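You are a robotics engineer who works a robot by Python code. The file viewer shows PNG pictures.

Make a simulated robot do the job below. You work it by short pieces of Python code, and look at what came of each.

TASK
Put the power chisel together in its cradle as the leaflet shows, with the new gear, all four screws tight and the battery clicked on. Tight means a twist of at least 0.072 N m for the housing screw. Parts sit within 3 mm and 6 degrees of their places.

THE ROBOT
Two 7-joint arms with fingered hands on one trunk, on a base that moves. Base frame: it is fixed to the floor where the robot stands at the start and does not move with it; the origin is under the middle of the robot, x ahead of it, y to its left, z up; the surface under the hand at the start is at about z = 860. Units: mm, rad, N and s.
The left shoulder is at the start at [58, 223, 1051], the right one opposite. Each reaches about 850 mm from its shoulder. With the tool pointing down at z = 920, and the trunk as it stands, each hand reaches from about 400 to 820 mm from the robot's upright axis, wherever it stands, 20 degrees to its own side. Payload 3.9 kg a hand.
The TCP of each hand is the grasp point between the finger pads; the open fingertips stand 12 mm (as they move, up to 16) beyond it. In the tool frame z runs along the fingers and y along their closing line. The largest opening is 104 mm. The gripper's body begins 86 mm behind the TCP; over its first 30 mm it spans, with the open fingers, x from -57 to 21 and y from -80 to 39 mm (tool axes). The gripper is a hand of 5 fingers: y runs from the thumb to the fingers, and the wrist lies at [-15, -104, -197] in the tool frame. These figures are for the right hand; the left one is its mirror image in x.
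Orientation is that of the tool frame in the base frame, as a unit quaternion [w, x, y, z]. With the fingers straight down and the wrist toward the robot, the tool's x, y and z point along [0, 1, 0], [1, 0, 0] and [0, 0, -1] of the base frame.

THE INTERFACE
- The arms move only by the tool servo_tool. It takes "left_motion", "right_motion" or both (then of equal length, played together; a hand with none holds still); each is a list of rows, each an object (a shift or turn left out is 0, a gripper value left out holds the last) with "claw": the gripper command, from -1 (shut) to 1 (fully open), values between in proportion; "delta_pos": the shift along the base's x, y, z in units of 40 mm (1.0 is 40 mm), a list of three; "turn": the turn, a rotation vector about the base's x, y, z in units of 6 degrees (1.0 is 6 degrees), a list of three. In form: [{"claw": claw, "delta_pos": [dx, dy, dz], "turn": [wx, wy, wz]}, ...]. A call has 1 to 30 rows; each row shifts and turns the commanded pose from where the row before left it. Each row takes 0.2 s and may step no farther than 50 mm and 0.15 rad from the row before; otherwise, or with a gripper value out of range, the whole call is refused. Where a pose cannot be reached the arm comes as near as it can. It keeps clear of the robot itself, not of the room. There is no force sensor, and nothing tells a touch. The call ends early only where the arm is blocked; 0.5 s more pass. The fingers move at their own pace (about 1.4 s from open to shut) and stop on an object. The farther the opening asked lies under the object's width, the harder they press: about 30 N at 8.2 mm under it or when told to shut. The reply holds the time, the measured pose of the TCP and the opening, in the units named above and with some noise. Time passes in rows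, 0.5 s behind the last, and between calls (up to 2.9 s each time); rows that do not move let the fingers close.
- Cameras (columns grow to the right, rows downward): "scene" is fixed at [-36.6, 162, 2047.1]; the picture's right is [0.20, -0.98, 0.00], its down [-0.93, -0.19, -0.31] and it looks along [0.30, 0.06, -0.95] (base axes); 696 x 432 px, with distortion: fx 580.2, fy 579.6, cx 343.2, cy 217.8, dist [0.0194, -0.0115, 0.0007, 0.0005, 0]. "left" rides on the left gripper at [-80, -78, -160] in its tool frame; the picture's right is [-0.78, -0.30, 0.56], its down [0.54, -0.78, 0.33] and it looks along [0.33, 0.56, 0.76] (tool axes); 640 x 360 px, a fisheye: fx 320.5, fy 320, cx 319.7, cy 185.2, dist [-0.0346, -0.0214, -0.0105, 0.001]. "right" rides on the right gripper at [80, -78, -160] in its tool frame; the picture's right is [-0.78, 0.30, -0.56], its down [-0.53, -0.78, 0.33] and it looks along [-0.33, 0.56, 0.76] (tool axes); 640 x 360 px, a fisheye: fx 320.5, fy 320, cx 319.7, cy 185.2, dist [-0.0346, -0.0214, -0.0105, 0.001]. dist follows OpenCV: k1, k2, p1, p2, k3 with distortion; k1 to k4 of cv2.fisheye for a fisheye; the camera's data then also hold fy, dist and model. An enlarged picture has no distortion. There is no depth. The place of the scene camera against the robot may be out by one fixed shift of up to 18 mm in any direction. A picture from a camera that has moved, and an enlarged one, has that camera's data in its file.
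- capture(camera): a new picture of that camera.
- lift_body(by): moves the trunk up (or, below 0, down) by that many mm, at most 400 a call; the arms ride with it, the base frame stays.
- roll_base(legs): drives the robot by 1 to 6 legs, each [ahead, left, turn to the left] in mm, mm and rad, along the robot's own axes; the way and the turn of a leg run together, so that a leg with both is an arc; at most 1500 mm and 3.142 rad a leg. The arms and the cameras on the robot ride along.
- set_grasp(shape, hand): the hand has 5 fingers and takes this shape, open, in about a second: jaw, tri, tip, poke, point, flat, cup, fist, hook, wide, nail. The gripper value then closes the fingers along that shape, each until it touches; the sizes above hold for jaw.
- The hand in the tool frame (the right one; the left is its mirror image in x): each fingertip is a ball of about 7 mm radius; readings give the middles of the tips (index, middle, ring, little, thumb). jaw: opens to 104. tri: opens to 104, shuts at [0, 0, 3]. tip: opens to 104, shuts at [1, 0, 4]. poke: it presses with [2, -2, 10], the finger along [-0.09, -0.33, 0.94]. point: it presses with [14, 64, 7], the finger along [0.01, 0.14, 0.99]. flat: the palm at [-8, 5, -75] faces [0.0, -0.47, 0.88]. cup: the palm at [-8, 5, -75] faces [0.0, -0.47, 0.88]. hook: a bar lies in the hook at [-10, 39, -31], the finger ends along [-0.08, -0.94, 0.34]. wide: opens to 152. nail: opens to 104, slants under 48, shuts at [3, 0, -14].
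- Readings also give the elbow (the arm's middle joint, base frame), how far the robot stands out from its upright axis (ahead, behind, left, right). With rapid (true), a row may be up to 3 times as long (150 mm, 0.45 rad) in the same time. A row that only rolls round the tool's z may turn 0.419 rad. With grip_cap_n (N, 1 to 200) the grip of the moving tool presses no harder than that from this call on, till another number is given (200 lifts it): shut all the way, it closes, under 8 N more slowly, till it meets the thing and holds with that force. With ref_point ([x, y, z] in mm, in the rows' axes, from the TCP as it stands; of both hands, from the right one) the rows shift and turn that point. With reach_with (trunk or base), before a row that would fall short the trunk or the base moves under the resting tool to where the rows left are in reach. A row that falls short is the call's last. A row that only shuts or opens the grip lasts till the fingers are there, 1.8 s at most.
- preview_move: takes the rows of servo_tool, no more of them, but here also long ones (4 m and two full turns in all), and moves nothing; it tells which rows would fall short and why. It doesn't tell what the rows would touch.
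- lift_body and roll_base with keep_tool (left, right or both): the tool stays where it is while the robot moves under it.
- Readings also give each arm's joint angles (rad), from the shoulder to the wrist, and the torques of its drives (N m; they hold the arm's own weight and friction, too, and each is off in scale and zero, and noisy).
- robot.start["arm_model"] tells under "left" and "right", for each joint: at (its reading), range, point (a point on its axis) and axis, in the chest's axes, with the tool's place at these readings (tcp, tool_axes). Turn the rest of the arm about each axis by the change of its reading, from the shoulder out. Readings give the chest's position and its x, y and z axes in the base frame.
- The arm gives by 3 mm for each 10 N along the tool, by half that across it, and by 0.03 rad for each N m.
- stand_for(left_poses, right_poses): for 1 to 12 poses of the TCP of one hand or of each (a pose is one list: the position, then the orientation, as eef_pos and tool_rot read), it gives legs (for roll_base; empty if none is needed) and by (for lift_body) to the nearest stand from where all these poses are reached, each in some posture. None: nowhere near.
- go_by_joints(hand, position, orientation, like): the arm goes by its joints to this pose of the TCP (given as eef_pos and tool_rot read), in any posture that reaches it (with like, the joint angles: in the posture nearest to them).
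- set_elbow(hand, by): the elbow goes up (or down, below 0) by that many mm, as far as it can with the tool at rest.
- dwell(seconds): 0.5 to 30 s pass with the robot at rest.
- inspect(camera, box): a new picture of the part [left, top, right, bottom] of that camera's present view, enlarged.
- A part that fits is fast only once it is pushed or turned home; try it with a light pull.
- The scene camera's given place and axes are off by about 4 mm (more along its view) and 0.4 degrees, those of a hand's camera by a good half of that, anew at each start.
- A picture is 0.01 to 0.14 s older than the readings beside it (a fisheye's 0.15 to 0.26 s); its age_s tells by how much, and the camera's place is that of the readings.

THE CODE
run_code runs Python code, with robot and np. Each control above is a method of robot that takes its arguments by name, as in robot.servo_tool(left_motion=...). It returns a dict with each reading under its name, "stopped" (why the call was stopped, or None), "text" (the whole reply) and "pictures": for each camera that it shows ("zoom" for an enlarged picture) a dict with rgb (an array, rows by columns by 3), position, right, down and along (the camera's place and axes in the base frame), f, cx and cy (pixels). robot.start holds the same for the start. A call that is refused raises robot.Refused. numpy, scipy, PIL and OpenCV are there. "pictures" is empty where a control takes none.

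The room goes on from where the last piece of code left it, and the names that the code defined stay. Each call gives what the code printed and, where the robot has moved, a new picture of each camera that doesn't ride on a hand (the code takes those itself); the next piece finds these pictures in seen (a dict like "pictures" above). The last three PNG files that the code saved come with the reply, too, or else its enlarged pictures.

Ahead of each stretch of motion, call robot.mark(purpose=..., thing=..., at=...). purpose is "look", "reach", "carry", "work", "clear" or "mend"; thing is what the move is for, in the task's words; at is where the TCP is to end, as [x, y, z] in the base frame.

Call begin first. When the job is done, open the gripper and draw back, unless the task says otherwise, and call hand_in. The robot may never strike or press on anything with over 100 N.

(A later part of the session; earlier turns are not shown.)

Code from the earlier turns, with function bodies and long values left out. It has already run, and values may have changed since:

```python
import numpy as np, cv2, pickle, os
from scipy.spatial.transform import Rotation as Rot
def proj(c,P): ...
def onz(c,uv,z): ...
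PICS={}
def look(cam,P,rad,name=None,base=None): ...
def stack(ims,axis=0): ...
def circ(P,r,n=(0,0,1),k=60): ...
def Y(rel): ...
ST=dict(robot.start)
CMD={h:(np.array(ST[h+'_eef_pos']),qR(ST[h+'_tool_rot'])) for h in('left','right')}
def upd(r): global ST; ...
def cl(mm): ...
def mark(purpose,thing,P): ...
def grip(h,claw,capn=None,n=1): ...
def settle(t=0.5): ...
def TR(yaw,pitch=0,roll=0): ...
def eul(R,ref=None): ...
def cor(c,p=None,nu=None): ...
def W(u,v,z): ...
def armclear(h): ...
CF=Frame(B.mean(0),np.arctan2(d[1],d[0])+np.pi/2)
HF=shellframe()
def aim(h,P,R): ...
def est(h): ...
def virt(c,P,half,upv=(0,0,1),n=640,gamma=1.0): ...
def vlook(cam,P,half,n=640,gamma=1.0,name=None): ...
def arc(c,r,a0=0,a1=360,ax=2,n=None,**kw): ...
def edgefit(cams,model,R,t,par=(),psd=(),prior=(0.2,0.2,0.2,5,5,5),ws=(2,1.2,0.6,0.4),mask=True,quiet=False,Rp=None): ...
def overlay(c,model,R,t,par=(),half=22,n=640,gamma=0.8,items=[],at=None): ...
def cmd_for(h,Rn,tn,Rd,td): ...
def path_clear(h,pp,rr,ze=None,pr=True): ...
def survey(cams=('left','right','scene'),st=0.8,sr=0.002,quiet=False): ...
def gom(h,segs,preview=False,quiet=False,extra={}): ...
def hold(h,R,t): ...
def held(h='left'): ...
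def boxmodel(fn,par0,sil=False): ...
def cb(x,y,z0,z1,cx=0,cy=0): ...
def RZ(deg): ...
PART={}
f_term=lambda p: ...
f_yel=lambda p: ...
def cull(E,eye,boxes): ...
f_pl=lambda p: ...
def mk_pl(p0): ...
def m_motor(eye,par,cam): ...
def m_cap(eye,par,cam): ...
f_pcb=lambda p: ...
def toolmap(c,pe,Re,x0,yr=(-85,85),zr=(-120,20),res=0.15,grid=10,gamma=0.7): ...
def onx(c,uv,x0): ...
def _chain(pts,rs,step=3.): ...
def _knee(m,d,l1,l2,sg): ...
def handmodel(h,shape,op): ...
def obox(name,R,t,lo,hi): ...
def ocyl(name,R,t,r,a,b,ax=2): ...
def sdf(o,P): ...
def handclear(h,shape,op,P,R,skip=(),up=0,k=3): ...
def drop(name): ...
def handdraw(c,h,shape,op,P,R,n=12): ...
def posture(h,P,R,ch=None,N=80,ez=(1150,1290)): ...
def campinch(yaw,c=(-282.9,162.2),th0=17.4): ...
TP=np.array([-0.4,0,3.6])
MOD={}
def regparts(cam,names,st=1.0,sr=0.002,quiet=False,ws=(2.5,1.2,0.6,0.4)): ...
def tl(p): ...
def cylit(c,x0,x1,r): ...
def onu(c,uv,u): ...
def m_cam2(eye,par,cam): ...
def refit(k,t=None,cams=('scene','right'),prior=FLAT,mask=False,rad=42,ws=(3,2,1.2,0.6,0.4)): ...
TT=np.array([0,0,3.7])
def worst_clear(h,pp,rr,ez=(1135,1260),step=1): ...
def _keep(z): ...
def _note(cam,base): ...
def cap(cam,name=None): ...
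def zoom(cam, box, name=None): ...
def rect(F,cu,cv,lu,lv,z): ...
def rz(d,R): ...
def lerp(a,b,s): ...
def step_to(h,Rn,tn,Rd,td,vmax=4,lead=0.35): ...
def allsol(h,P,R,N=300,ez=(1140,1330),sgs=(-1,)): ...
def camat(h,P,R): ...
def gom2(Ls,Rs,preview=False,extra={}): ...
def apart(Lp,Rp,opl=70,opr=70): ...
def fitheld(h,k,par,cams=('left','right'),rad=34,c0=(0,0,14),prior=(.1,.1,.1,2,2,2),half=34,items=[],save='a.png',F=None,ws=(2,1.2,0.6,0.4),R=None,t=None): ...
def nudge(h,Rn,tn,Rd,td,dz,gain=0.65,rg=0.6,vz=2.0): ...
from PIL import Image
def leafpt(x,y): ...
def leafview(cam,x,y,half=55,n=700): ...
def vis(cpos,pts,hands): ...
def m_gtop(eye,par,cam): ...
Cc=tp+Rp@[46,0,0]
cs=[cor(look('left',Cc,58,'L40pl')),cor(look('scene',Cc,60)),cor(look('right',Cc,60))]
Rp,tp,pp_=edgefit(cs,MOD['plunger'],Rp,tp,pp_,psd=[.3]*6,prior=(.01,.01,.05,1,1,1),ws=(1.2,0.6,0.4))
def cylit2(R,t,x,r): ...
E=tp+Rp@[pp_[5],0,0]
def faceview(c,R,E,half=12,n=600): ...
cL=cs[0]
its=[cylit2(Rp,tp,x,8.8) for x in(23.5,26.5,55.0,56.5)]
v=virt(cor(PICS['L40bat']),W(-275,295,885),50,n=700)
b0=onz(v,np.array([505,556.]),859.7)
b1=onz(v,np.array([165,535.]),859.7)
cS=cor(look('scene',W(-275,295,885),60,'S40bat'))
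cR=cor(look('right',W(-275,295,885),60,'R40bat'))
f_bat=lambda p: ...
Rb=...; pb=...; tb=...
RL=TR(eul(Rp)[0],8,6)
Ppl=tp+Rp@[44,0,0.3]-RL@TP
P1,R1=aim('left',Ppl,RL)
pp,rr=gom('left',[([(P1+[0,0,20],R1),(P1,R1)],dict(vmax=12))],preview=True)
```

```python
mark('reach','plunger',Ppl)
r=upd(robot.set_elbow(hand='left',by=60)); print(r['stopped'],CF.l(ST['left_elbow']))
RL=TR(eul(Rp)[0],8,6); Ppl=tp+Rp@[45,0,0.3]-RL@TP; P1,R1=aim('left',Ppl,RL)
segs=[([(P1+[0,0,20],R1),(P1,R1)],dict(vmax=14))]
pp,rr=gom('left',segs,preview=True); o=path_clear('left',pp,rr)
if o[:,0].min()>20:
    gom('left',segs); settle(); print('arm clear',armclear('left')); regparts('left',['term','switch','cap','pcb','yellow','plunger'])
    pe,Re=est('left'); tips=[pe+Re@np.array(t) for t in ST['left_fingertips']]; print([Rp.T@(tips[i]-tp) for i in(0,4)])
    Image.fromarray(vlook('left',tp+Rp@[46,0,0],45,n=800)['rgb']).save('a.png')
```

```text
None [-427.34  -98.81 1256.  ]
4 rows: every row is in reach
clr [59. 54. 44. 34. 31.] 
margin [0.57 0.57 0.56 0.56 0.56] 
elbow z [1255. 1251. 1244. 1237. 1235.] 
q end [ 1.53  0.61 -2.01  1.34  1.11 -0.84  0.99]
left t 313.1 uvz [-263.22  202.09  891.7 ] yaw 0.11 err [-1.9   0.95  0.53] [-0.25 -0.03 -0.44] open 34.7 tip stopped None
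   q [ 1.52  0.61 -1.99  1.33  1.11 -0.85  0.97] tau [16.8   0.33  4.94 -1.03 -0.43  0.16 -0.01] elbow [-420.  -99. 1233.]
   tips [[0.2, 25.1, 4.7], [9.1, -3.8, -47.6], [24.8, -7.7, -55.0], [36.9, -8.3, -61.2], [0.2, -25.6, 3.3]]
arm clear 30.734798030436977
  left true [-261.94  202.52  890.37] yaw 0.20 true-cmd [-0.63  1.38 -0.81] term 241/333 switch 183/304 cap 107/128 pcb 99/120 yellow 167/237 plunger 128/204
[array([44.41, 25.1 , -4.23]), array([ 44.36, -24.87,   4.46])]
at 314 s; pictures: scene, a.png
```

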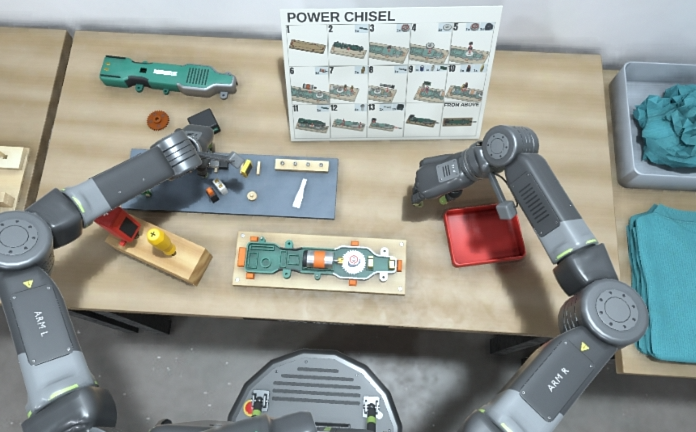

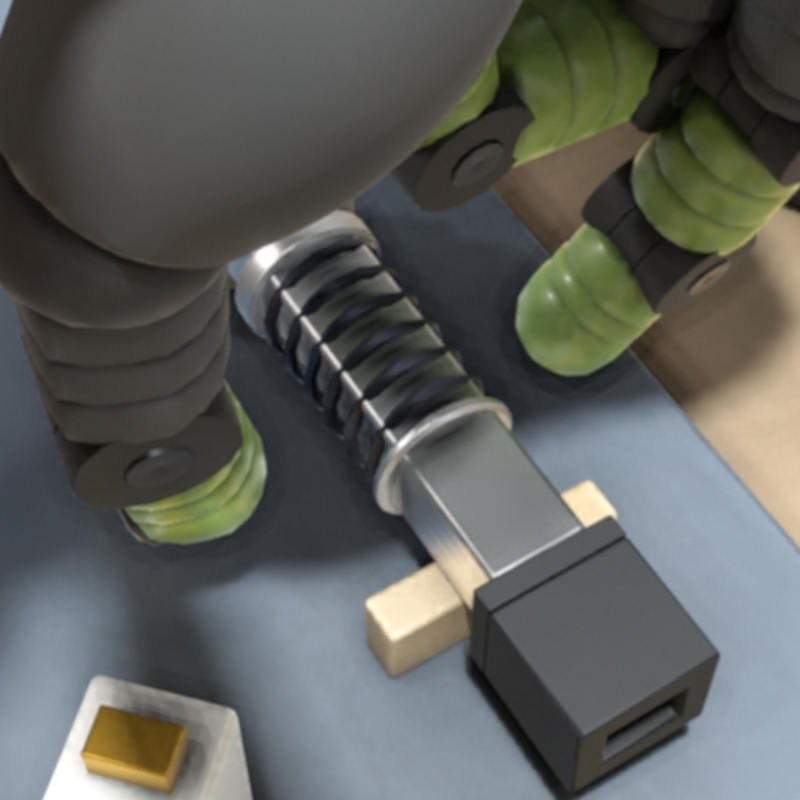

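```python
grip('left',-1,12); settle()
regparts('left',['term','switch','cap','pcb','yellow'])
Ra,ta=fitheld('left','plunger',pp_,cams=('left','scene'),c0=(46,0,0),half=52,R=Rp,t=tp,F=CF,prior=(.1,.05,.1,2,2,2))
pe,Re=est('left'); tips=[pe+Re@np.array(t) for t in ST['left_fingertips']]; print([Ra.T@(tips[i]-ta) for i in(0,4)])
```

```text
left t 315.5 uvz [-263.32  202.11  891.5 ] yaw 0.20 err [-2.    0.97  0.33] [-0.24  0.14 -0.36] open 8.3 tip stopped None
   q [ 1.52  0.61 -1.99  1.33  1.11 -0.85  0.97] tau [17.29  0.55  5.1  -0.67 -0.4   0.14 -0.04] elbow [-420.  -99. 1233.]
   tips [[-0.4, 9.8, 3.5], [8.8, -2.7, -53.3], [24.8, -7.1, -61.8], [35.8, -7.9, -67.3], [0.3, -11.0, 1.9]]
  left true [-262.1   202.38  890.12] yaw 0.21 true-cmd [-0.79  1.24 -1.05] term 239/332 switch 171/299 cap 104/128 pcb 95/113 yellow 171/237
fit [-306.16  203.46  888.13] ypr [ -2.19   0.26 -10.37] par [11.8  11.85 73.67 16.62 14.36 92.72] sd [0.46 0.31 0.18] [0.15 0.29 0.62 0.01 0.01 0.01 0.01 0.01 0.01] inliers ['55/191', '93/208']
   expected [-306.94  201.31  886.59] [0.37 0.29 0.25] -> found [-306.16  203.46  888.13] [ -2.19   0.26 -10.37]
[array([45.27, 10.75, -2.21]), array([ 44.02, -10.72,  -0.03])]
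at 316 s; pictures: scene, a.png
```

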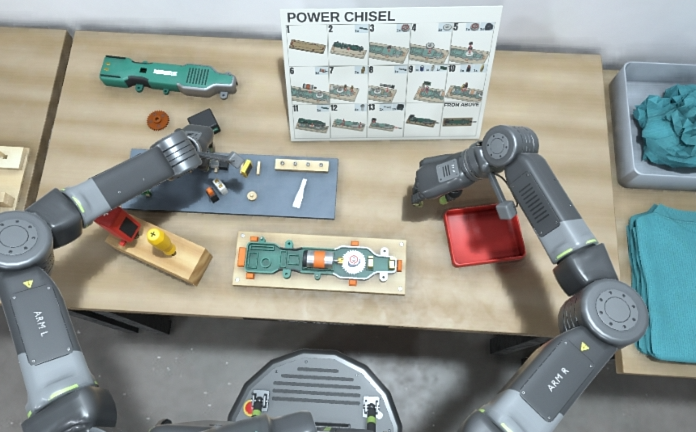

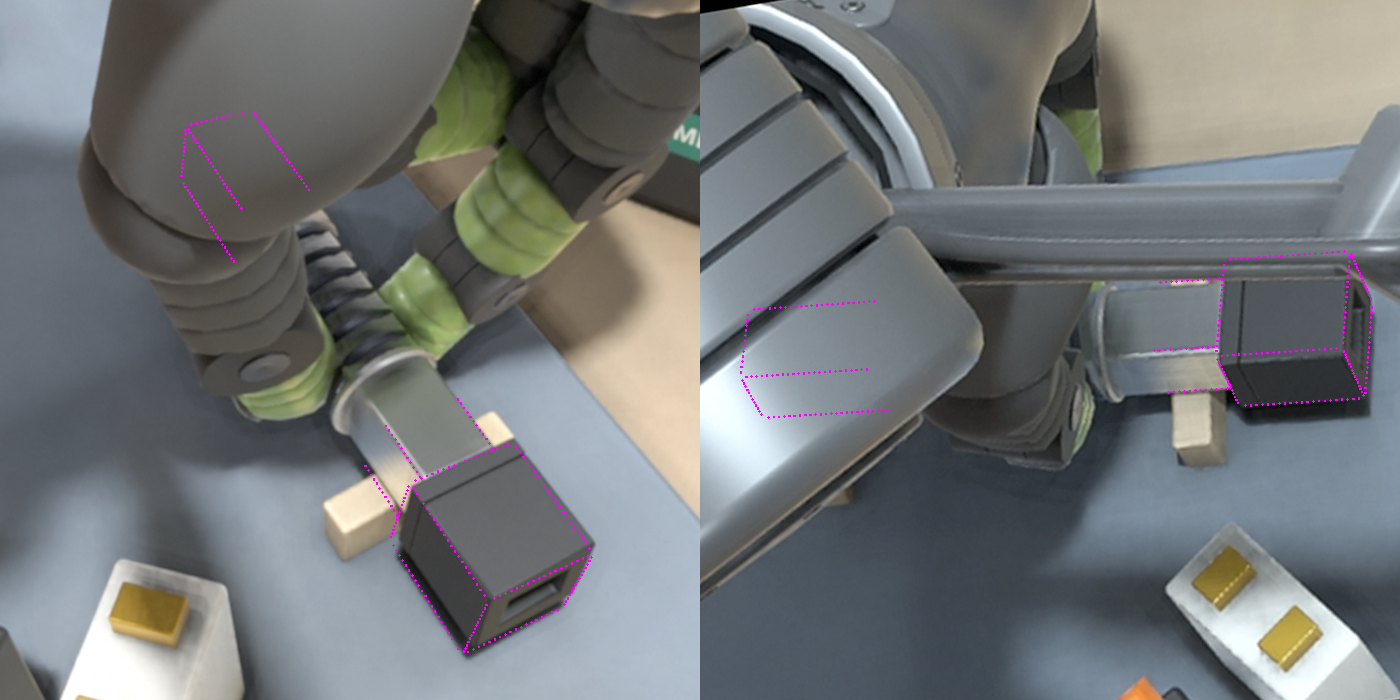

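```python
hold('left',Ra,ta); drop('plunger')
pc,Rc=CMD['left']
Rd=HF.R@Rot.from_euler('z',-1.0,degrees=True).as_matrix(); td=HF.w([151.8,0.7,928])
P1,R1=cmd_for('left',Ra,ta,Rd,td); print(CF.l(P1),eul(R1@Y(0).T@CF.R))
segs=[([(pc+[0,0,10],Rc)],dict(n=2,ease=False)),([(pc+[0,0,55],Rc),(W(-190,170,985),Rc),(W(-20,70,985),R1),(P1+[0,0,26]+CF.R@[-12,4,0],R1),(P1,R1)],dict(vmax=30))]
pp,rr=gom('left',segs,preview=True); path_clear('left',pp,rr); worst_clear('left',pp,rr,ez=(1150,1260))
apart((pp,rr),([CMD['right'][0]]*len(pp),[CMD['right'][1]]*len(pp)),10,32);
```

```text
[130.52  -1.57 931.31] [1.86 5.24 2.41]
21 rows: every row is in reach
clr [ 30.  33.  37.  47.  70.  90. 105. 117. 123. 130. 137. 143. 143. 142. 144. 148. 155. 159. 162. 166. 164. 162.] 
margin [0.57 0.58 0.58 0.58 0.6  0.61 0.62 0.62 0.62 0.62 0.62 0.63 0.63 0.63 0.57 0.53 0.45 0.37 0.28 0.2  0.16 0.14] 
elbow z [1232. 1235. 1238. 1245. 1260. 1272. 1279. 1284. 1285. 1286. 1286. 1286. 1284. 1282. 1280. 1276. 1271. 1265. 1257. 1247. 1235. 1229.] 
q end [ 1.51 -0.26 -1.93  1.56  0.88 -1.55  1.96]
worst clr [ -2.  -4.  -0.  10.  26.  31.  37.  39.  45.  45.  67.  52.  39.  33.  37.  52.  73.  83.  93. 101.  99.  97.]
hands apart [313. 313. 313. 314. 317. 304. 283. 260. 235. 212. 192. 175. 161. 149. 140. 134. 113.  92.  74.  63.  61.  61.]
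at 316 s; pictures: scene
```

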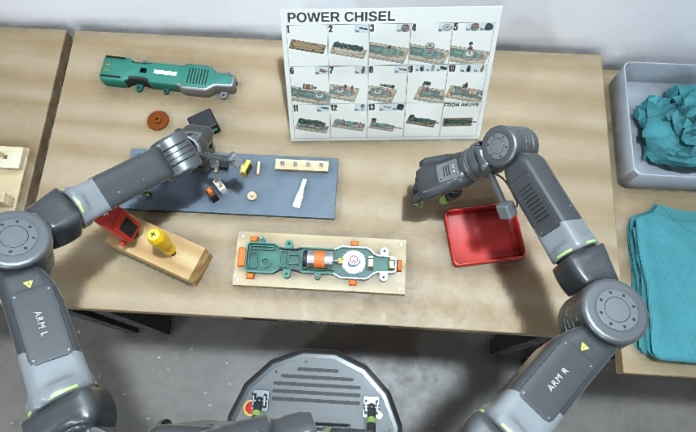

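```python
mark('carry','plunger',P1-[0,0,23])
gom('left',segs); settle(); survey()
Ra,ta=fitheld('left','plunger',pp_,cams=('left','right'),c0=(46,0,0),half=55,prior=(.15,.1,.1,3,3,3),ws=(4,3,2,1.2,0.6,0.4))
```

```text
left t 320.7 uvz [130.6   -2.49 932.8 ] yaw 1.59 err [ 0.08 -0.92  1.49] [-0.   -0.08 -0.06] open 7.6 tip stopped None
   q [ 1.3  -0.2  -1.74  1.57  0.65 -1.71  1.78] tau [14.2  -2.26  5.16  1.5  -0.91 -0.53  0.03] elbow [-161.  -68. 1165.]
   tips [[-2.1, 10.3, 4.7], [9.6, -1.9, -57.6], [24.3, -3.6, -64.6], [36.8, -6.8, -71.3], [-2.2, -10.9, 3.0]]
  left true [131.84  -1.17 932.07] yaw 1.51 true-cmd [1.32 0.4  0.75] boltBR 0.05 cHn 0.01 cFn 0.02
  right true [216.53 110.15 974.44] yaw 100.01 true-cmd [ 1.53  0.15 -0.56] boltBR 0.01 boltFR 0.02 cHf 0.01 cFn 0.01 cFf 0.03
  shell [-66.15  -0.33] -0.037 deg cHf 0.02
fit [ 87.94  -2.61 927.3 ] ypr [ 2.07 -1.11  4.07] par [11.8  11.85 73.67 16.61 14.35 92.72] sd [0.31 0.25 0.08] [0.05 0.09 0.36 0.01 0.01 0.01 0.01 0.01 0.01] inliers ['110/198', '135/237']
   expected [153.95  -0.29 929.63] [-0.81 -0.23  0.1 ] -> found [154.1   -2.18 927.3 ] [ 2.11 -1.11  4.07]
at 321 s; pictures: scene, a.png
```

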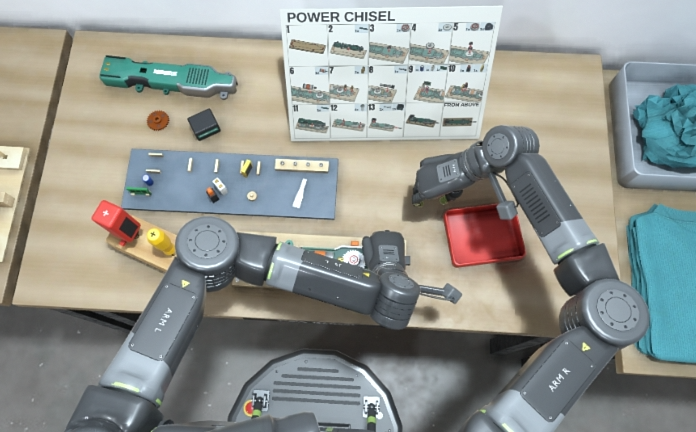

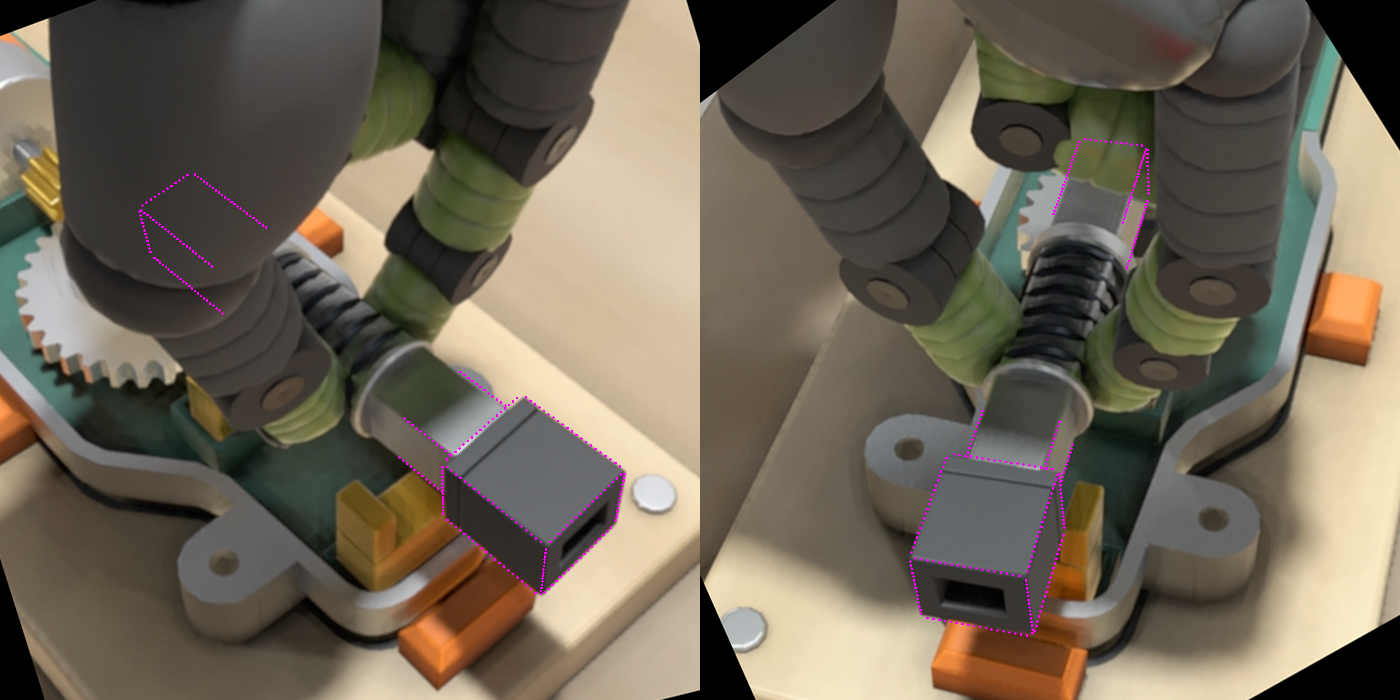

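```python
def occl(model,R,t,hands,pad=1.0):
    """the model without the points that a hand hides"""
    SS=[]
    for h in hands:
        pe,Re=est(h); S,idx=handmodel(h,ST[h+'_shape'] if ST[h+'_shape'] in('nail','tip','tri') else 'jaw',max(ST[h+'_opening']-2,2)); keep=S[:,2]>-110
        SS.append(np.c_[((pe+S[keep,:3]@Re.T)-t)@R,S[keep,3]])
    SS=np.concatenate(SS); memo={}
    def m(eye,par,cam):
        E=model(eye,par,cam); key=tuple(np.round(eye,3))
        if key not in memo:
            oks=[]
            for e in E:
                d=e['P']-eye; L=np.linalg.norm(d,axis=1); d=d/L[:,None]; tt=np.clip(d@(SS[:,:3]-eye).T,0,L[:,None])
                dist=np.linalg.norm(eye+tt[...,None]*d[:,None]-SS[None,:,:3],axis=2)-SS[:,3]; oks.append(dist.min(1)>pad)
            memo[key]=oks
        return [{k:(v[ok] if k in('P','T','N') else v) for k,v in e.items()} for e,ok in zip(E,memo[key]) if len(ok)==len(e['P']) and ok.sum()>1]
    return m
_mp=MOD['plunger']
def m_pl2(eye,par,cam):
    E=_mp(eye,par,cam); B=f_pl(pp_); th=np.degrees(np.arctan2(eye[2],eye[1]))
    E=E+cull([arc((23.5,0,0),8.8,th-75,th+75,ax=0,n=40),arc((54.5,0,0),8.8,th-75,th+75,ax=0,n=40,wt=0.5)],eye,B)
    return E
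MOD['pl0']=_mp
def fitheld(h,k,par,cams=('left','right'),rad=34,c0=(0,0,14),prior=(.1,.1,.1,2,2,2),half=34,items=[],save='a.png',F=None,ws=(2,1.2,0.6,0.4),R=None,t=None,zmin=None,hands=None):
    Rh,th=held(h) if R is None else (R,t); F=F or HF; C=th+Rh@np.array(c0,float); cs=[cor(look(c,C,max(rad,half*1.1))) for c in cams]
    m0=MOD[k]
    if zmin is not None:
        def m1(eye,par,cam):
            out=[]
            for e,e0 in zip(m0(eye,par,cam),m0(eye,np.array(PAR0,float),cam)):
                ok=(e0['P']@Rh.T+th)[:,2]>zmin
                if len(ok)==len(e['P']) and ok.sum()>1: out.append({a:(v[ok] if a in('P','T','N') else v) for a,v in e.items()})
            return out
    else: m1=m0
    PAR0=par; m=occl(m1,Rh,th,hands or [h])
    Ra,ta,_=edgefit(cs,m,Rh,th,par,psd=[.01]*len(par),prior=prior,ws=ws)
    print('   expected',F.l(th),eul(Rh,F.R),'-> found',F.l(ta),eul(Ra,F.R))
    stack([overlay(c,m,Ra,ta,par,half=half,n=1400//max(2,len(cs)),at=C,items=items) for c in cs],1).save(save); return Ra,ta
MOD['plunger']=m_pl2
Ra,ta=fitheld('left','plunger',pp_,c0=(50,0,0),half=48,R=Ra,t=ta,ws=(1.2,0.6,0.4))
```

```text
fit [ 87.98  -2.73 926.85] ypr [ 2.19 -1.39  4.29] par [11.8  11.85 73.67 16.61 14.35 92.72] sd [0.29 0.1  0.08] [0.04 0.1  0.12 0.01 0.01 0.01 0.01 0.01 0.01] inliers ['141/206', '173/254']
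   expected [154.1   -2.18 927.3 ] [ 2.11 -1.11  4.07] -> found [154.14  -2.29 926.85] [ 2.23 -1.39  4.29]
at 321 s; pictures: a.png
```

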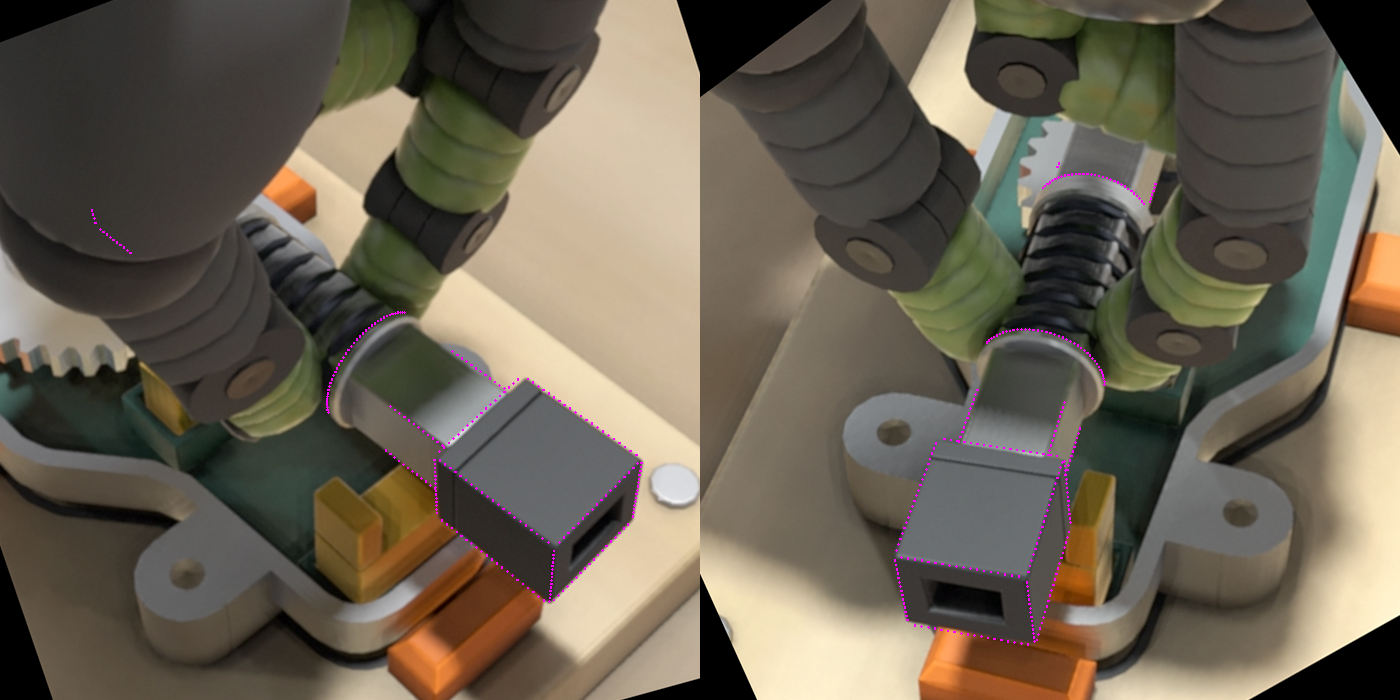

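```python
RdP=HF.R@Rot.from_euler('z',-1.08,degrees=True).as_matrix(); X=np.array([45.,0,0]); tdP=HF.w([151.4,0.74,904.8])
def plstep(Ra,ta,dz,**k):
    nudge('left',Ra,ta+Ra@X,RdP,tdP+RdP@X,dz,**k); Rh,th=held('left'); hold('left',Rh,th-Rh@X)
    Ra,ta=fitheld('left','plunger',pp_,c0=(50,0,0),half=48)
    for x in(13,23,56.5,66.5): print('   x',x,'err',HF.R.T@(ta+Ra@[x,0,0]-tdP-RdP@[x,0,0]))
    return Ra,ta
Ra,ta=plstep(Ra,ta,9.5,vz=3,gain=0.8,rg=0.8)
```

```text
fit [ 85.35  -0.6  917.34] ypr [-0.55 -0.26  0.35] par [11.8  11.85 73.67 16.61 14.35 92.72] sd [0.27 0.14 0.08] [0.05 0.1  0.19 0.01 0.01 0.01 0.01 0.01 0.01] inliers ['132/208', '175/243']
   expected [151.46  -0.11 917.6 ] [-0.54 -0.13  0.44] -> found [151.52  -0.17 917.34] [-0.52 -0.26  0.35]
   x 13 err [ 0.1  -0.78 12.6 ]
   x 23 err [ 0.11 -0.68 12.65]
   x 56.5 err [ 0.11 -0.35 12.8 ]
   x 66.5 err [ 0.11 -0.25 12.84]
at 323 s; pictures: scene, a.png
```

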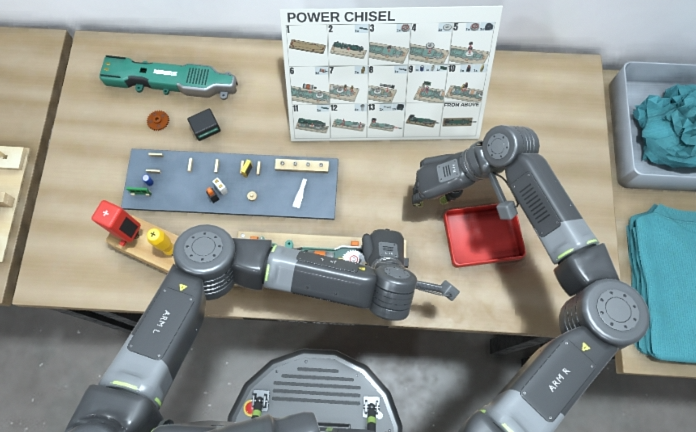

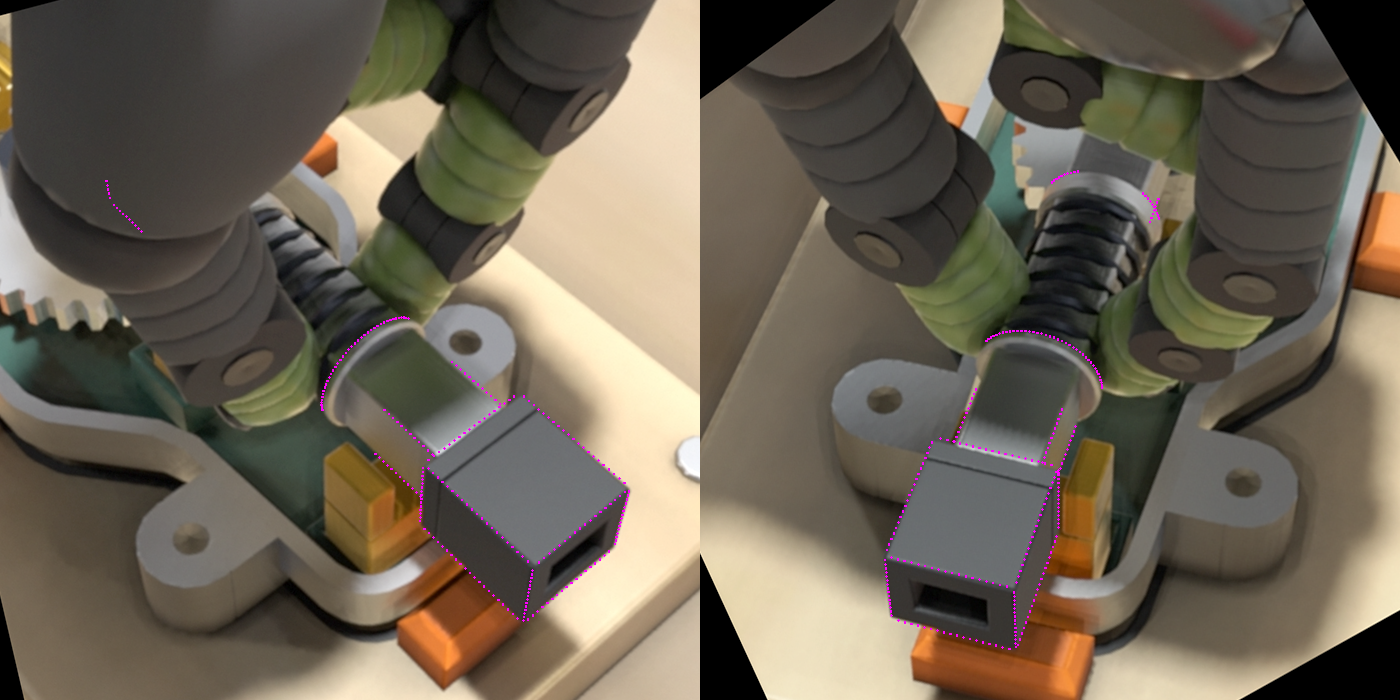

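```python
Ra,ta=plstep(Ra,ta,3.0,vz=3,gain=0.8,rg=0.7) if False else (Ra,ta)
nudge('left',Ra,ta+Ra@X,RdP,tdP+RdP@X,1.5,gain=0.8,rg=0.7); Rh,th=held('left'); hold('left',Rh,th-Rh@X)
Ra,ta=fitheld('left','plunger',pp_,c0=(50,0,0),half=48)
E=np.array([HF.R.T@(ta+Ra@[x,0,0]-tdP-RdP@[x,0,0]) for x in(13,23,56.5,66.5)]); print(E)
if np.abs(E[:,:2]).max()<0.42:
    hold('left',Ra,ta); pc,Rc=CMD['left']; gom('left',[([(pc-[0,0,6],Rc)],dict(n=3,ease=False))],quiet=True); settle(); survey(quiet=True)
    Ra,ta=fitheld('left','plunger',pp_,c0=(50,0,0),half=48); print(np.array([HF.R.T@(ta+Ra@[x,0,0]-tdP-RdP@[x,0,0]) for x in(13,23,56.5,66.5)]))
```

```text
fit [ 85.65   0.62 915.71] ypr [-1.07 -0.18  0.33] par [11.8  11.85 73.67 16.61 14.35 92.72] sd [0.26 0.14 0.08] [0.05 0.11 0.18 0.01 0.01 0.01 0.01 0.01 0.01] inliers ['124/204', '154/246']
   expected [151.63   1.11 915.5 ] [-1.02 -0.21  0.24] -> found [151.81   1.05 915.71] [-1.04 -0.18  0.33]
[[ 0.4   0.32 10.95]
 [ 0.4   0.33 10.99]
 [ 0.4   0.36 11.09]
 [ 0.4   0.37 11.13]]
fit [ 85.09  -0.07 910.27] ypr [-1.36  0.92  1.88] par [11.8  11.85 73.67 16.61 14.35 92.72] sd [0.26 0.16 0.08] [0.05 0.11 0.21 0.01 0.01 0.01 0.01 0.01 0.01] inliers ['146/217', '150/240']
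   expected [151.45   0.66 909.59] [-1.06  0.25  0.01] -> found [151.26   0.37 910.27] [-1.32  0.92  1.88]
[[-0.16 -0.43  5.26]
 [-0.16 -0.47  5.1 ]
 [-0.17 -0.61  4.56]
 [-0.17 -0.66  4.41]]
at 326 s; pictures: scene, a.png
```

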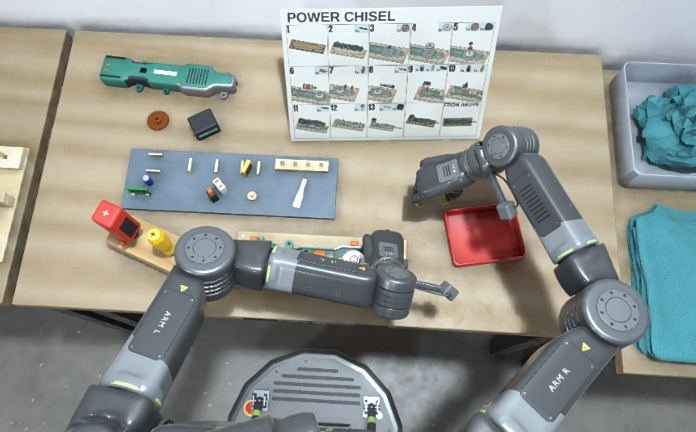

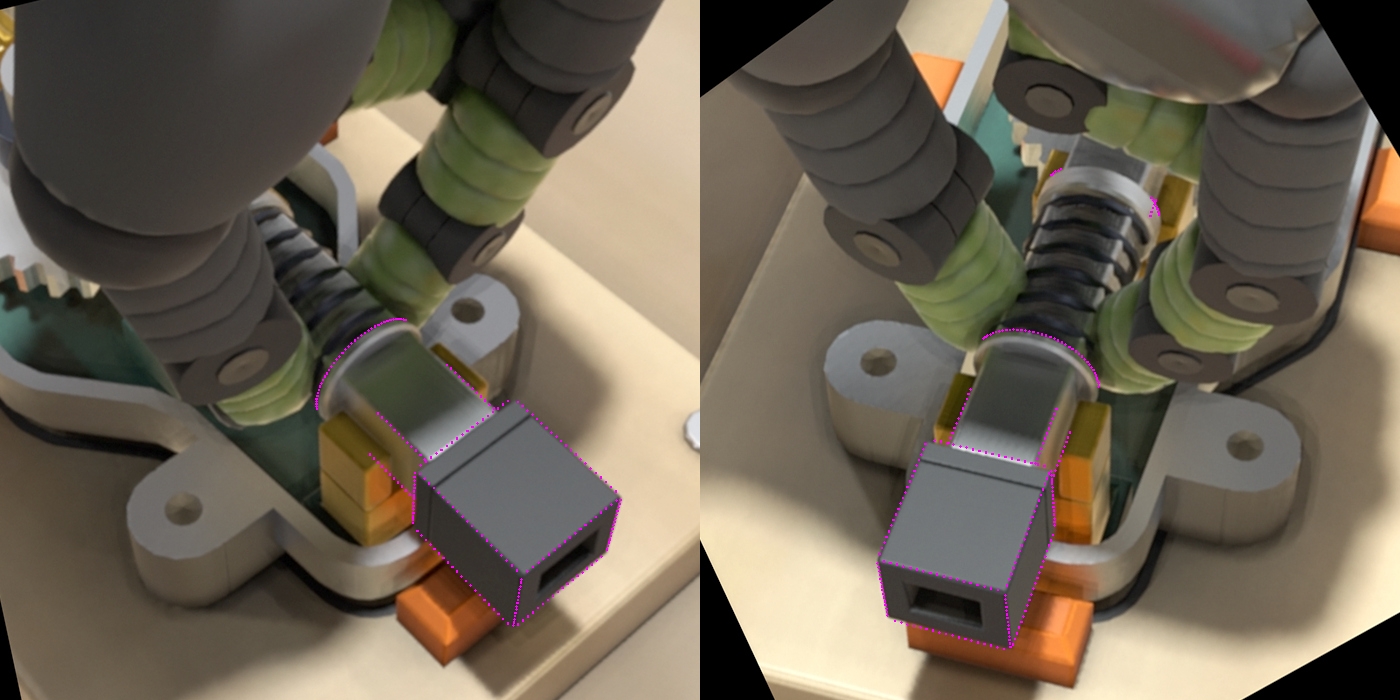

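```python
hold('left',Ra,ta); pc,Rc=CMD['left']; gom('left',[([(pc+CF.R@[0.15,0.25,-5.0],Rc)],dict(n=3,ease=False))]); settle(); survey(quiet=True)
Ra,ta=fitheld('left','plunger',pp_,c0=(50,0,0),half=48); print(np.array([HF.R.T@(ta+Ra@[x,0,0]-tdP-RdP@[x,0,0]) for x in(13,23,56.5,66.5)]))
cs_={n:look('scene',PART[n][1]+[0,0,16],34) for n in('cap','pcb','term','yellow','switch')}
stack([overlay(cor(z),MOD[n],*PART[n],half=30,n=400,at=PART[n][1]+[0,0,16]) for n,z in cs_.items()],1).save('b.png')
```

```text
left t 326.6 uvz [128.56  -1.19 910.1 ] yaw -1.92 err [ 0.28 -0.99  0.76] [-0.29  0.22 -0.16] open 8.3 tip stopped None
   q [ 1.19 -0.17 -1.66  1.52  0.59 -1.69  1.61] tau [13.51 -3.55  5.05  2.02 -0.56 -0.36 -0.05] elbow [-169.  -79. 1132.]
   tips [[-2.1, 10.3, 4.7], [9.6, -1.9, -57.6], [24.3, -3.6, -64.6], [36.8, -6.8, -71.3], [-2.0, -11.9, 2.9]]
fit [ 85.17   0.45 905.24] ypr [-1.47  0.14  1.2 ] par [11.8  11.85 73.67 16.61 14.35 92.72] sd [0.26 0.15 0.08] [0.05 0.11 0.2  0.01 0.01 0.01 0.01 0.01 0.01] inliers ['130/222', '168/244']
   expected [151.35   0.74 905.74] [-1.31  0.92  1.87] -> found [151.34   0.89 905.24] [-1.43  0.14  1.2 ]
[[-0.08  0.05  0.41]
 [-0.08 -0.01  0.38]
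 [-0.08 -0.22  0.3 ]
 [-0.08 -0.28  0.27]]
at 327 s; pictures: scene, a.png, b.png
```

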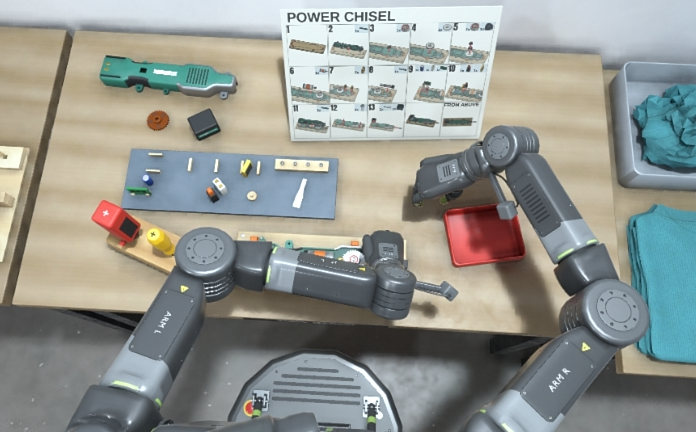

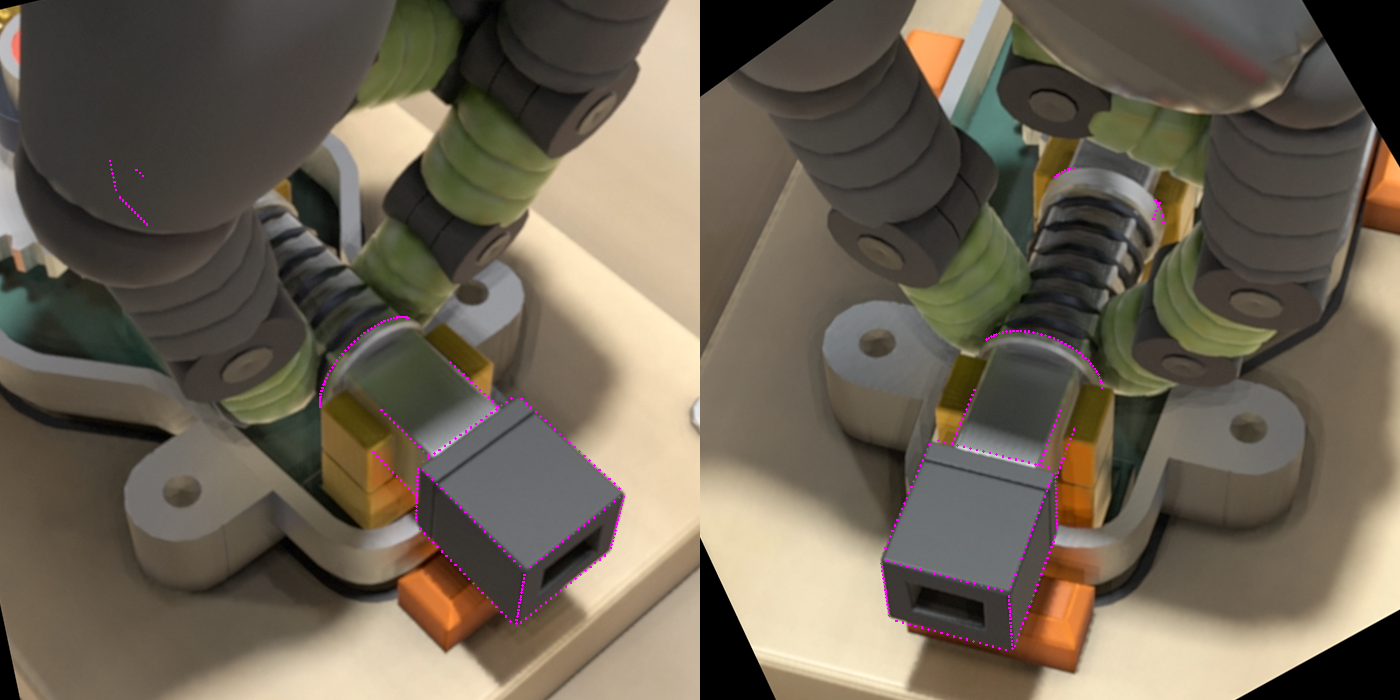

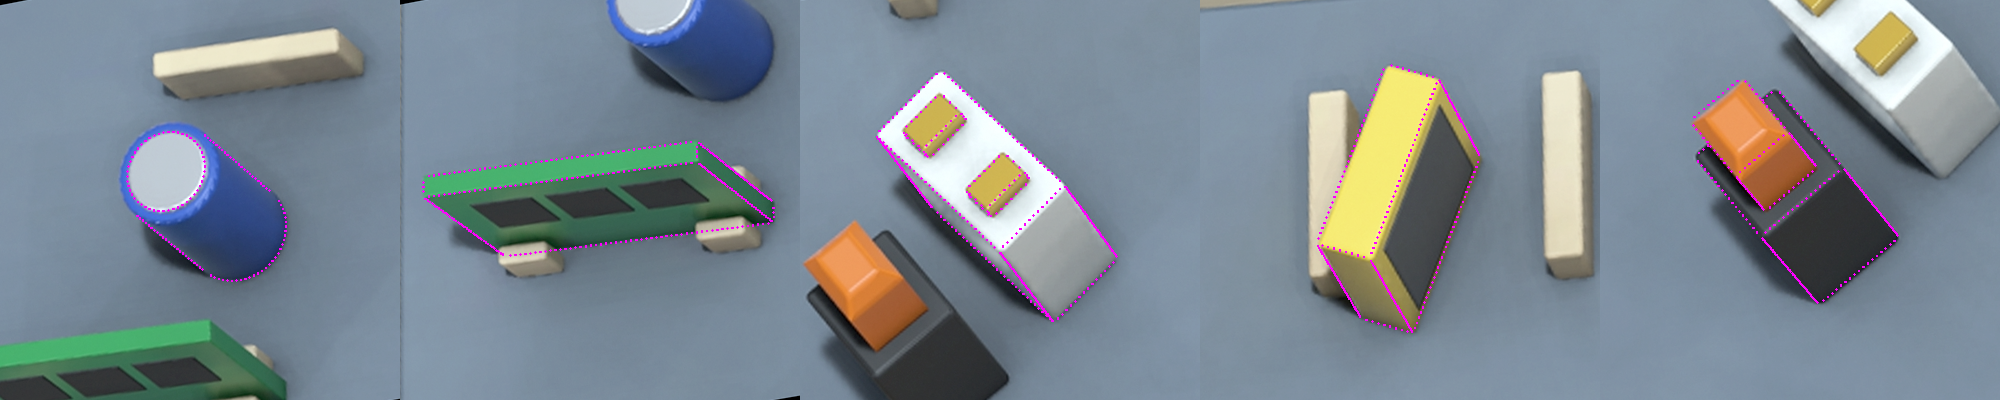

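```python
PART['plunger']=(Ra,ta,pp_); obox('plunger.b',Ra,ta,[0,-6,-6],[74,6,6]); obox('plunger.c',Ra,ta,[73.6,-8.3,-7.2],[92.8,8.3,7.2])
for n in('cap','pcb','term','yellow','switch'): print(n,CF.l(PART[n][1]),eul(PART[n][0]),PART[n][2])
DEST={'cap':HF.w([-45,-10,881.5]),'pcb':HF.w([-55,21,881.5]),'term':HF.w([-71.95,-6,881.5]),'yellow':HF.w([-10,0,881.5]),'switch':HF.w([12.1,0,881.5])}
tc=PART['cap'][1]
for yw,pi,ro in((-90,0,0),(-90,0,15),(-90,0,-15),(-70,0,0),(-70,0,15),(90,0,0),(70,0,0),(60,0,20)):
    R=TR(yw,pi,ro); P=tc+[0,0,23]-R@TT; print(yw,pi,ro,'wrist',CF.l(P+R@[15,-104,-197]).round(0),handclear('left','tri',34,P,R,skip=('cap',),up=30,k=2)); allsol('left',P,R,ez=(1130,1230))
```

```text
cap [-382.87  157.24  870.18] [-0. -0.  0.] [ 7.84 29.74  6.17]
pcb [-397.09  130.89  869.98] [ 0.26 -0.    0.22] [43.78  3.22 32.05]
term [-224.46  150.41  869.82] [43.61  0.   -0.  ] [13.76 27.39 34.19  7.93  4.48 38.21  7.  ]
yellow [-172.6   195.72  869.99] [-20.48   0.     0.  ] [ 8.55 29.79 31.94]
switch [-238.06  129.07  870.03] [127.51  -0.    -0.  ] [16.76 15.87 34.   11.44 10.03 50.86]
-90 0 0 wrist [-487.  172. 1094.] [(10.9, 'chock1', 'middle'), (15.0, 'pcb', 'index')]
  elbow [-408. -118. 1130.] clr 20 margin 0.37 [ 1.06  0.57 -0.64  0.54  1.46 -1.64 -1.79]
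  elbow [-427. -113. 1178.] clr 48 margin 0.50 [ 1.29  0.67 -1.58  0.54  2.27 -1.43 -1.85]
-90 0 15 wrist [-487.  120. 1091.] [(12.2, 'pcb', 'thumb'), (12.6, 'chock1', 'middle')]
  elbow [-477. -181. 1131.] clr 46 margin 0.74 [ 0.95  0.85 -0.94  0.99  1.85 -1.26 -1.78]
  elbow [-488. -169. 1184.] clr 46 margin 0.60 [ 1.24  0.92 -1.54  0.99  2.26 -1.08 -1.88]
  elbow [-481. -151. 1227.] clr 46 margin 0.21 [ 1.49  0.88 -2.06  0.99  2.66 -0.97 -2.04]
-90 0 -15 wrist [-487.  224. 1083.] [(9.8, 'chock1', 'middle'), (15.1, 'pcb', 'index')]
  none
-70 0 0 wrist [-486.  136. 1094.] [(5.6, 'chock1', 'middle'), (6.6, 'pcb', 'thumb')]
  elbow [-463. -164. 1132.] clr 22 margin 0.71 [ 0.99  0.8  -0.93  0.89  1.78 -1.29 -1.36]
  elbow [-474. -157. 1173.] clr 22 margin 0.73 [ 1.2   0.85 -1.42  0.89  2.13 -1.14 -1.43]
  elbow [-471. -143. 1213.] clr 22 margin 0.34 [ 1.43  0.84 -1.92  0.89  2.52 -1.02 -1.55]
-70 0 15 wrist [-468.   86. 1091.] [(3.5, 'pcb', 'thumb'), (7.8, 'chock1', 'middle')]
  elbow [-499. -212. 1132.] clr -2 margin 1.03 [ 0.86  0.96 -0.94  1.24  1.74 -0.98 -1.34]
  elbow [-509. -202. 1174.] clr -2 margin 0.87 [ 1.11  1.02 -1.37  1.24  1.99 -0.82 -1.4 ]
  elbow [-508. -186. 1218.] clr -2 margin 0.55 [ 1.41  1.01 -1.86  1.24  2.32 -0.68 -1.53]
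90 0 0 wrist [-279.  142. 1094.] [(7.4, 'pcb', 'middle'), (10.8, 'slot1', 'middle')]
  elbow [-418. -124. 1131.] clr -20 margin 0.20 [ 1.09  0.63 -1.23  1.23  0.64 -1.8   2.08]
  elbow [-424. -112. 1173.] clr -0 margin 0.31 [ 1.27  0.65 -1.57  1.23  0.88 -1.69  2.19]
  elbow [-414.  -95. 1226.] clr 22 margin 0.49 [ 1.5   0.61 -2.    1.23  1.16 -1.52  2.3 ]
70 0 0 wrist [-290.  108. 1094.] [(9.1, 'chock1', 'index'), (13.9, 'pcb', 'thumb')]
  elbow [-447. -149. 1130.] clr -23 margin 0.36 [ 1.04  0.74 -1.23  1.41  0.57 -1.65  1.84]
  elbow [-453. -136. 1172.] clr -9 margin 0.45 [ 1.24  0.77 -1.54  1.41  0.75 -1.55  1.96]
  elbow [-449. -122. 1213.] clr 2 margin 0.57 [ 1.44  0.75 -1.87  1.41  0.92 -1.44  2.07]
60 0 20 wrist [-266.  152. 1087.] [(4.3, 'chock1', 'index'), (10.2, 'pcb', 'thumb')]
  elbow [-404. -113. 1134.] clr -19 margin 0.25 [ 1.12  0.58 -1.29  1.16  0.57 -1.75  1.46]
  elbow [-407.  -97. 1186.] clr 6 margin 0.38 [ 1.34  0.59 -1.71  1.16  0.88 -1.62  1.61]
  elbow [-394.  -82. 1229.] clr 29 margin 0.49 [ 1.52  0.54 -2.07  1.16  1.13 -1.48  1.7 ]
at 327 s; pictures: none, as the robot has not moved
```

```python
RC=TR(-90,0,14); PC=tc+[0,0,22]-RC@TP
pc,Rc=CMD['left']
segs=[([(pc+[0,0,16],Rc)],dict(n=1,ease=False)),([(pc+[0,0,50],Rc),(W(40,60,1005),TR(-25,0,4)),(W(-150,160,1025),TR(-70,0,6)),(W(-330,165,1000),TR(-90,0,12)),(PC+[0,0,55],RC),(PC+[0,0,32],RC)],dict(vmax=38,wmax=0.14,claw=(cl(34),0.2,0.6)))]
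pp,rr=gom('left',segs,preview=True); path_clear('left',pp,rr); worst_clear('left',pp,rr,ez=(1130,1260))
apart((pp,rr),([CMD['right'][0]]*len(pp),[CMD['right'][1]]*len(pp)),26,32);
print(handclear('left','tip',24,*est('left'),skip=('plunger',),up=30))
```

```text
20 rows: every row is in reach
clr [83. 86. 90. 87. 72. 70. 60. 64. 76. 88. 91. 90. 88. 86. 71. 50. 40. 38. 44. 46. 46.] 
margin [0.24 0.24 0.24 0.27 0.37 0.49 0.62 0.67 0.71 0.78 0.87 0.97 1.   0.95 0.9  0.84 0.78 0.74 0.75 0.78 0.8 ] 
elbow z [1131. 1139. 1147. 1163. 1175. 1183. 1190. 1198. 1205. 1212. 1215. 1215. 1213. 1210. 1207. 1204. 1201. 1197. 1189. 1178. 1173.] 
q end [ 1.15  0.92 -1.26  1.03  2.05 -1.21 -1.76]
worst clr [ 92.  94. 101.  75.  44.  29.  29.  29.  34.  38.  48.  43.  36.  41.  40.  50.  40.  38.  44.  46.  46.]
hands apart [ 59.  55.  53.  50.  56.  76. 102. 130. 159. 187. 218. 251. 287. 324. 361. 398. 433. 467. 494. 502. 503.]
[(7.2, 'g2', 'index'), (13.5, 'g1', 'thumb'), (30.4, 'stack.g', 'thumb')]
at 327 s; pictures: scene
```

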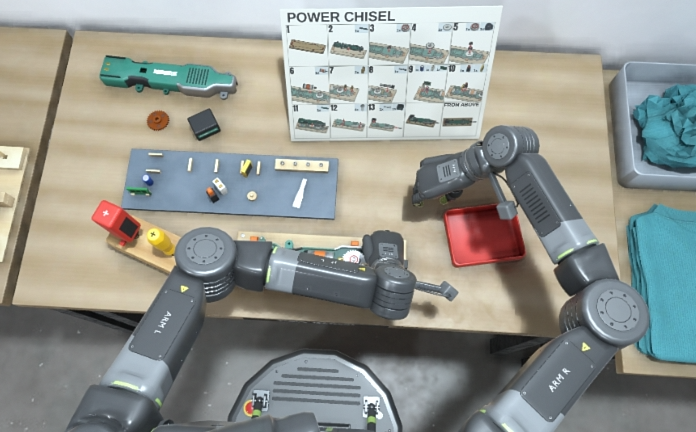

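```python
mark('clear','plunger',pc+[0,0,50]); grip('left',cl(24))
mark('reach','capacitor',PC)
gom('left',segs); settle(); print('arm clear',armclear('left'))
regparts('left',['term','switch','cap','pcb','yellow','bat'])
pe,Re=est('left'); tips=[pe+Re@np.array(t) for t in ST['left_fingertips']]; print([CF.R.T@(tips[i]-tc) for i in(0,4)])
Image.fromarray(vlook('left',tc+[0,0,25],45,n=700)['rgb']).save('b.png')
survey(('right','scene'))
Ra,ta=fitheld('left','plunger',pp_,cams=('scene','right'),c0=(46,0,0),half=55,R=PART['plunger'][0],t=PART['plunger'][1],ws=(1.2,0.6,0.4)); PART['plunger']=(Ra,ta,pp_)
```

```text
left t 328.8 uvz [128.45  -1.27 910.2 ] yaw -1.92 err [ 0.16 -1.07  0.86] [-0.29  0.22 -0.16] open 22.6 tip stopped None
   q [ 1.19 -0.17 -1.66  1.52  0.59 -1.69  1.61] tau [13.42 -2.84  4.84  1.89 -0.71 -0.35 -0.03] elbow [-169.  -79. 1132.]
   tips [[0.1, 19.0, 4.0], [8.2, -3.2, -48.7], [24.8, -5.6, -56.9], [35.9, -8.1, -62.3], [-0.3, -20.4, 3.2]]
left t 333.3 uvz [-384.39  156.48  927.4 ] yaw -90.29 err [-1.53 -0.27 -0.36] [-0.07 -0.15 -0.29] open 31.2 tip stopped None
   q [ 1.12  0.92 -1.19  1.05  2.   -1.24 -1.73] tau [15.14  5.31  4.85  1.44  0.63  0.06  0.05] elbow [-494. -179. 1166.]
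   tips [[-0.5, 23.5, 4.0], [8.7, -2.6, -46.5], [24.7, -6.4, -56.2], [35.9, -8.1, -62.3], [-0.7, -24.0, 3.6]]
arm clear 47.07095816894359
  left true [-384.23  156.67  928.13] yaw -90.15 true-cmd [-1.36 -0.08  0.36] term 130/259 switch 128/310 cap 67/120 pcb 206/261 yellow 110/216 bat 33/85
[array([22.15, -0.15, 53.98]), array([-25.36,  -0.31,  54.26])]
  right true [215.17 110.14 974.83] yaw 100.00 true-cmd [ 0.17  0.14 -0.17] boltBR 0.01 boltFR 0.01 cHn 0.03 cHf 0.01 cFn 0.03 cFf 0.02
  shell [-66.15  -0.35] -0.039 deg cHn 0.02 cHf 0.01 cFn 0.01 cFf 0.02
fit [ 84.66  -0.09 904.92] ypr [-0.76 -0.11 -0.11] par [11.8  11.85 73.67 16.62 14.35 92.73] sd [0.25 0.1  0.03] [0.04 0.04 0.1  0.01 0.01 0.01 0.01 0.01 0.01] inliers ['135/390', '204/369']
   expected [151.33   0.89 905.24] [-1.44  0.14  1.2 ] -> found [150.82   0.36 904.92] [-0.72 -0.11 -0.11]
at 334 s; pictures: scene, b.png, a.png
```

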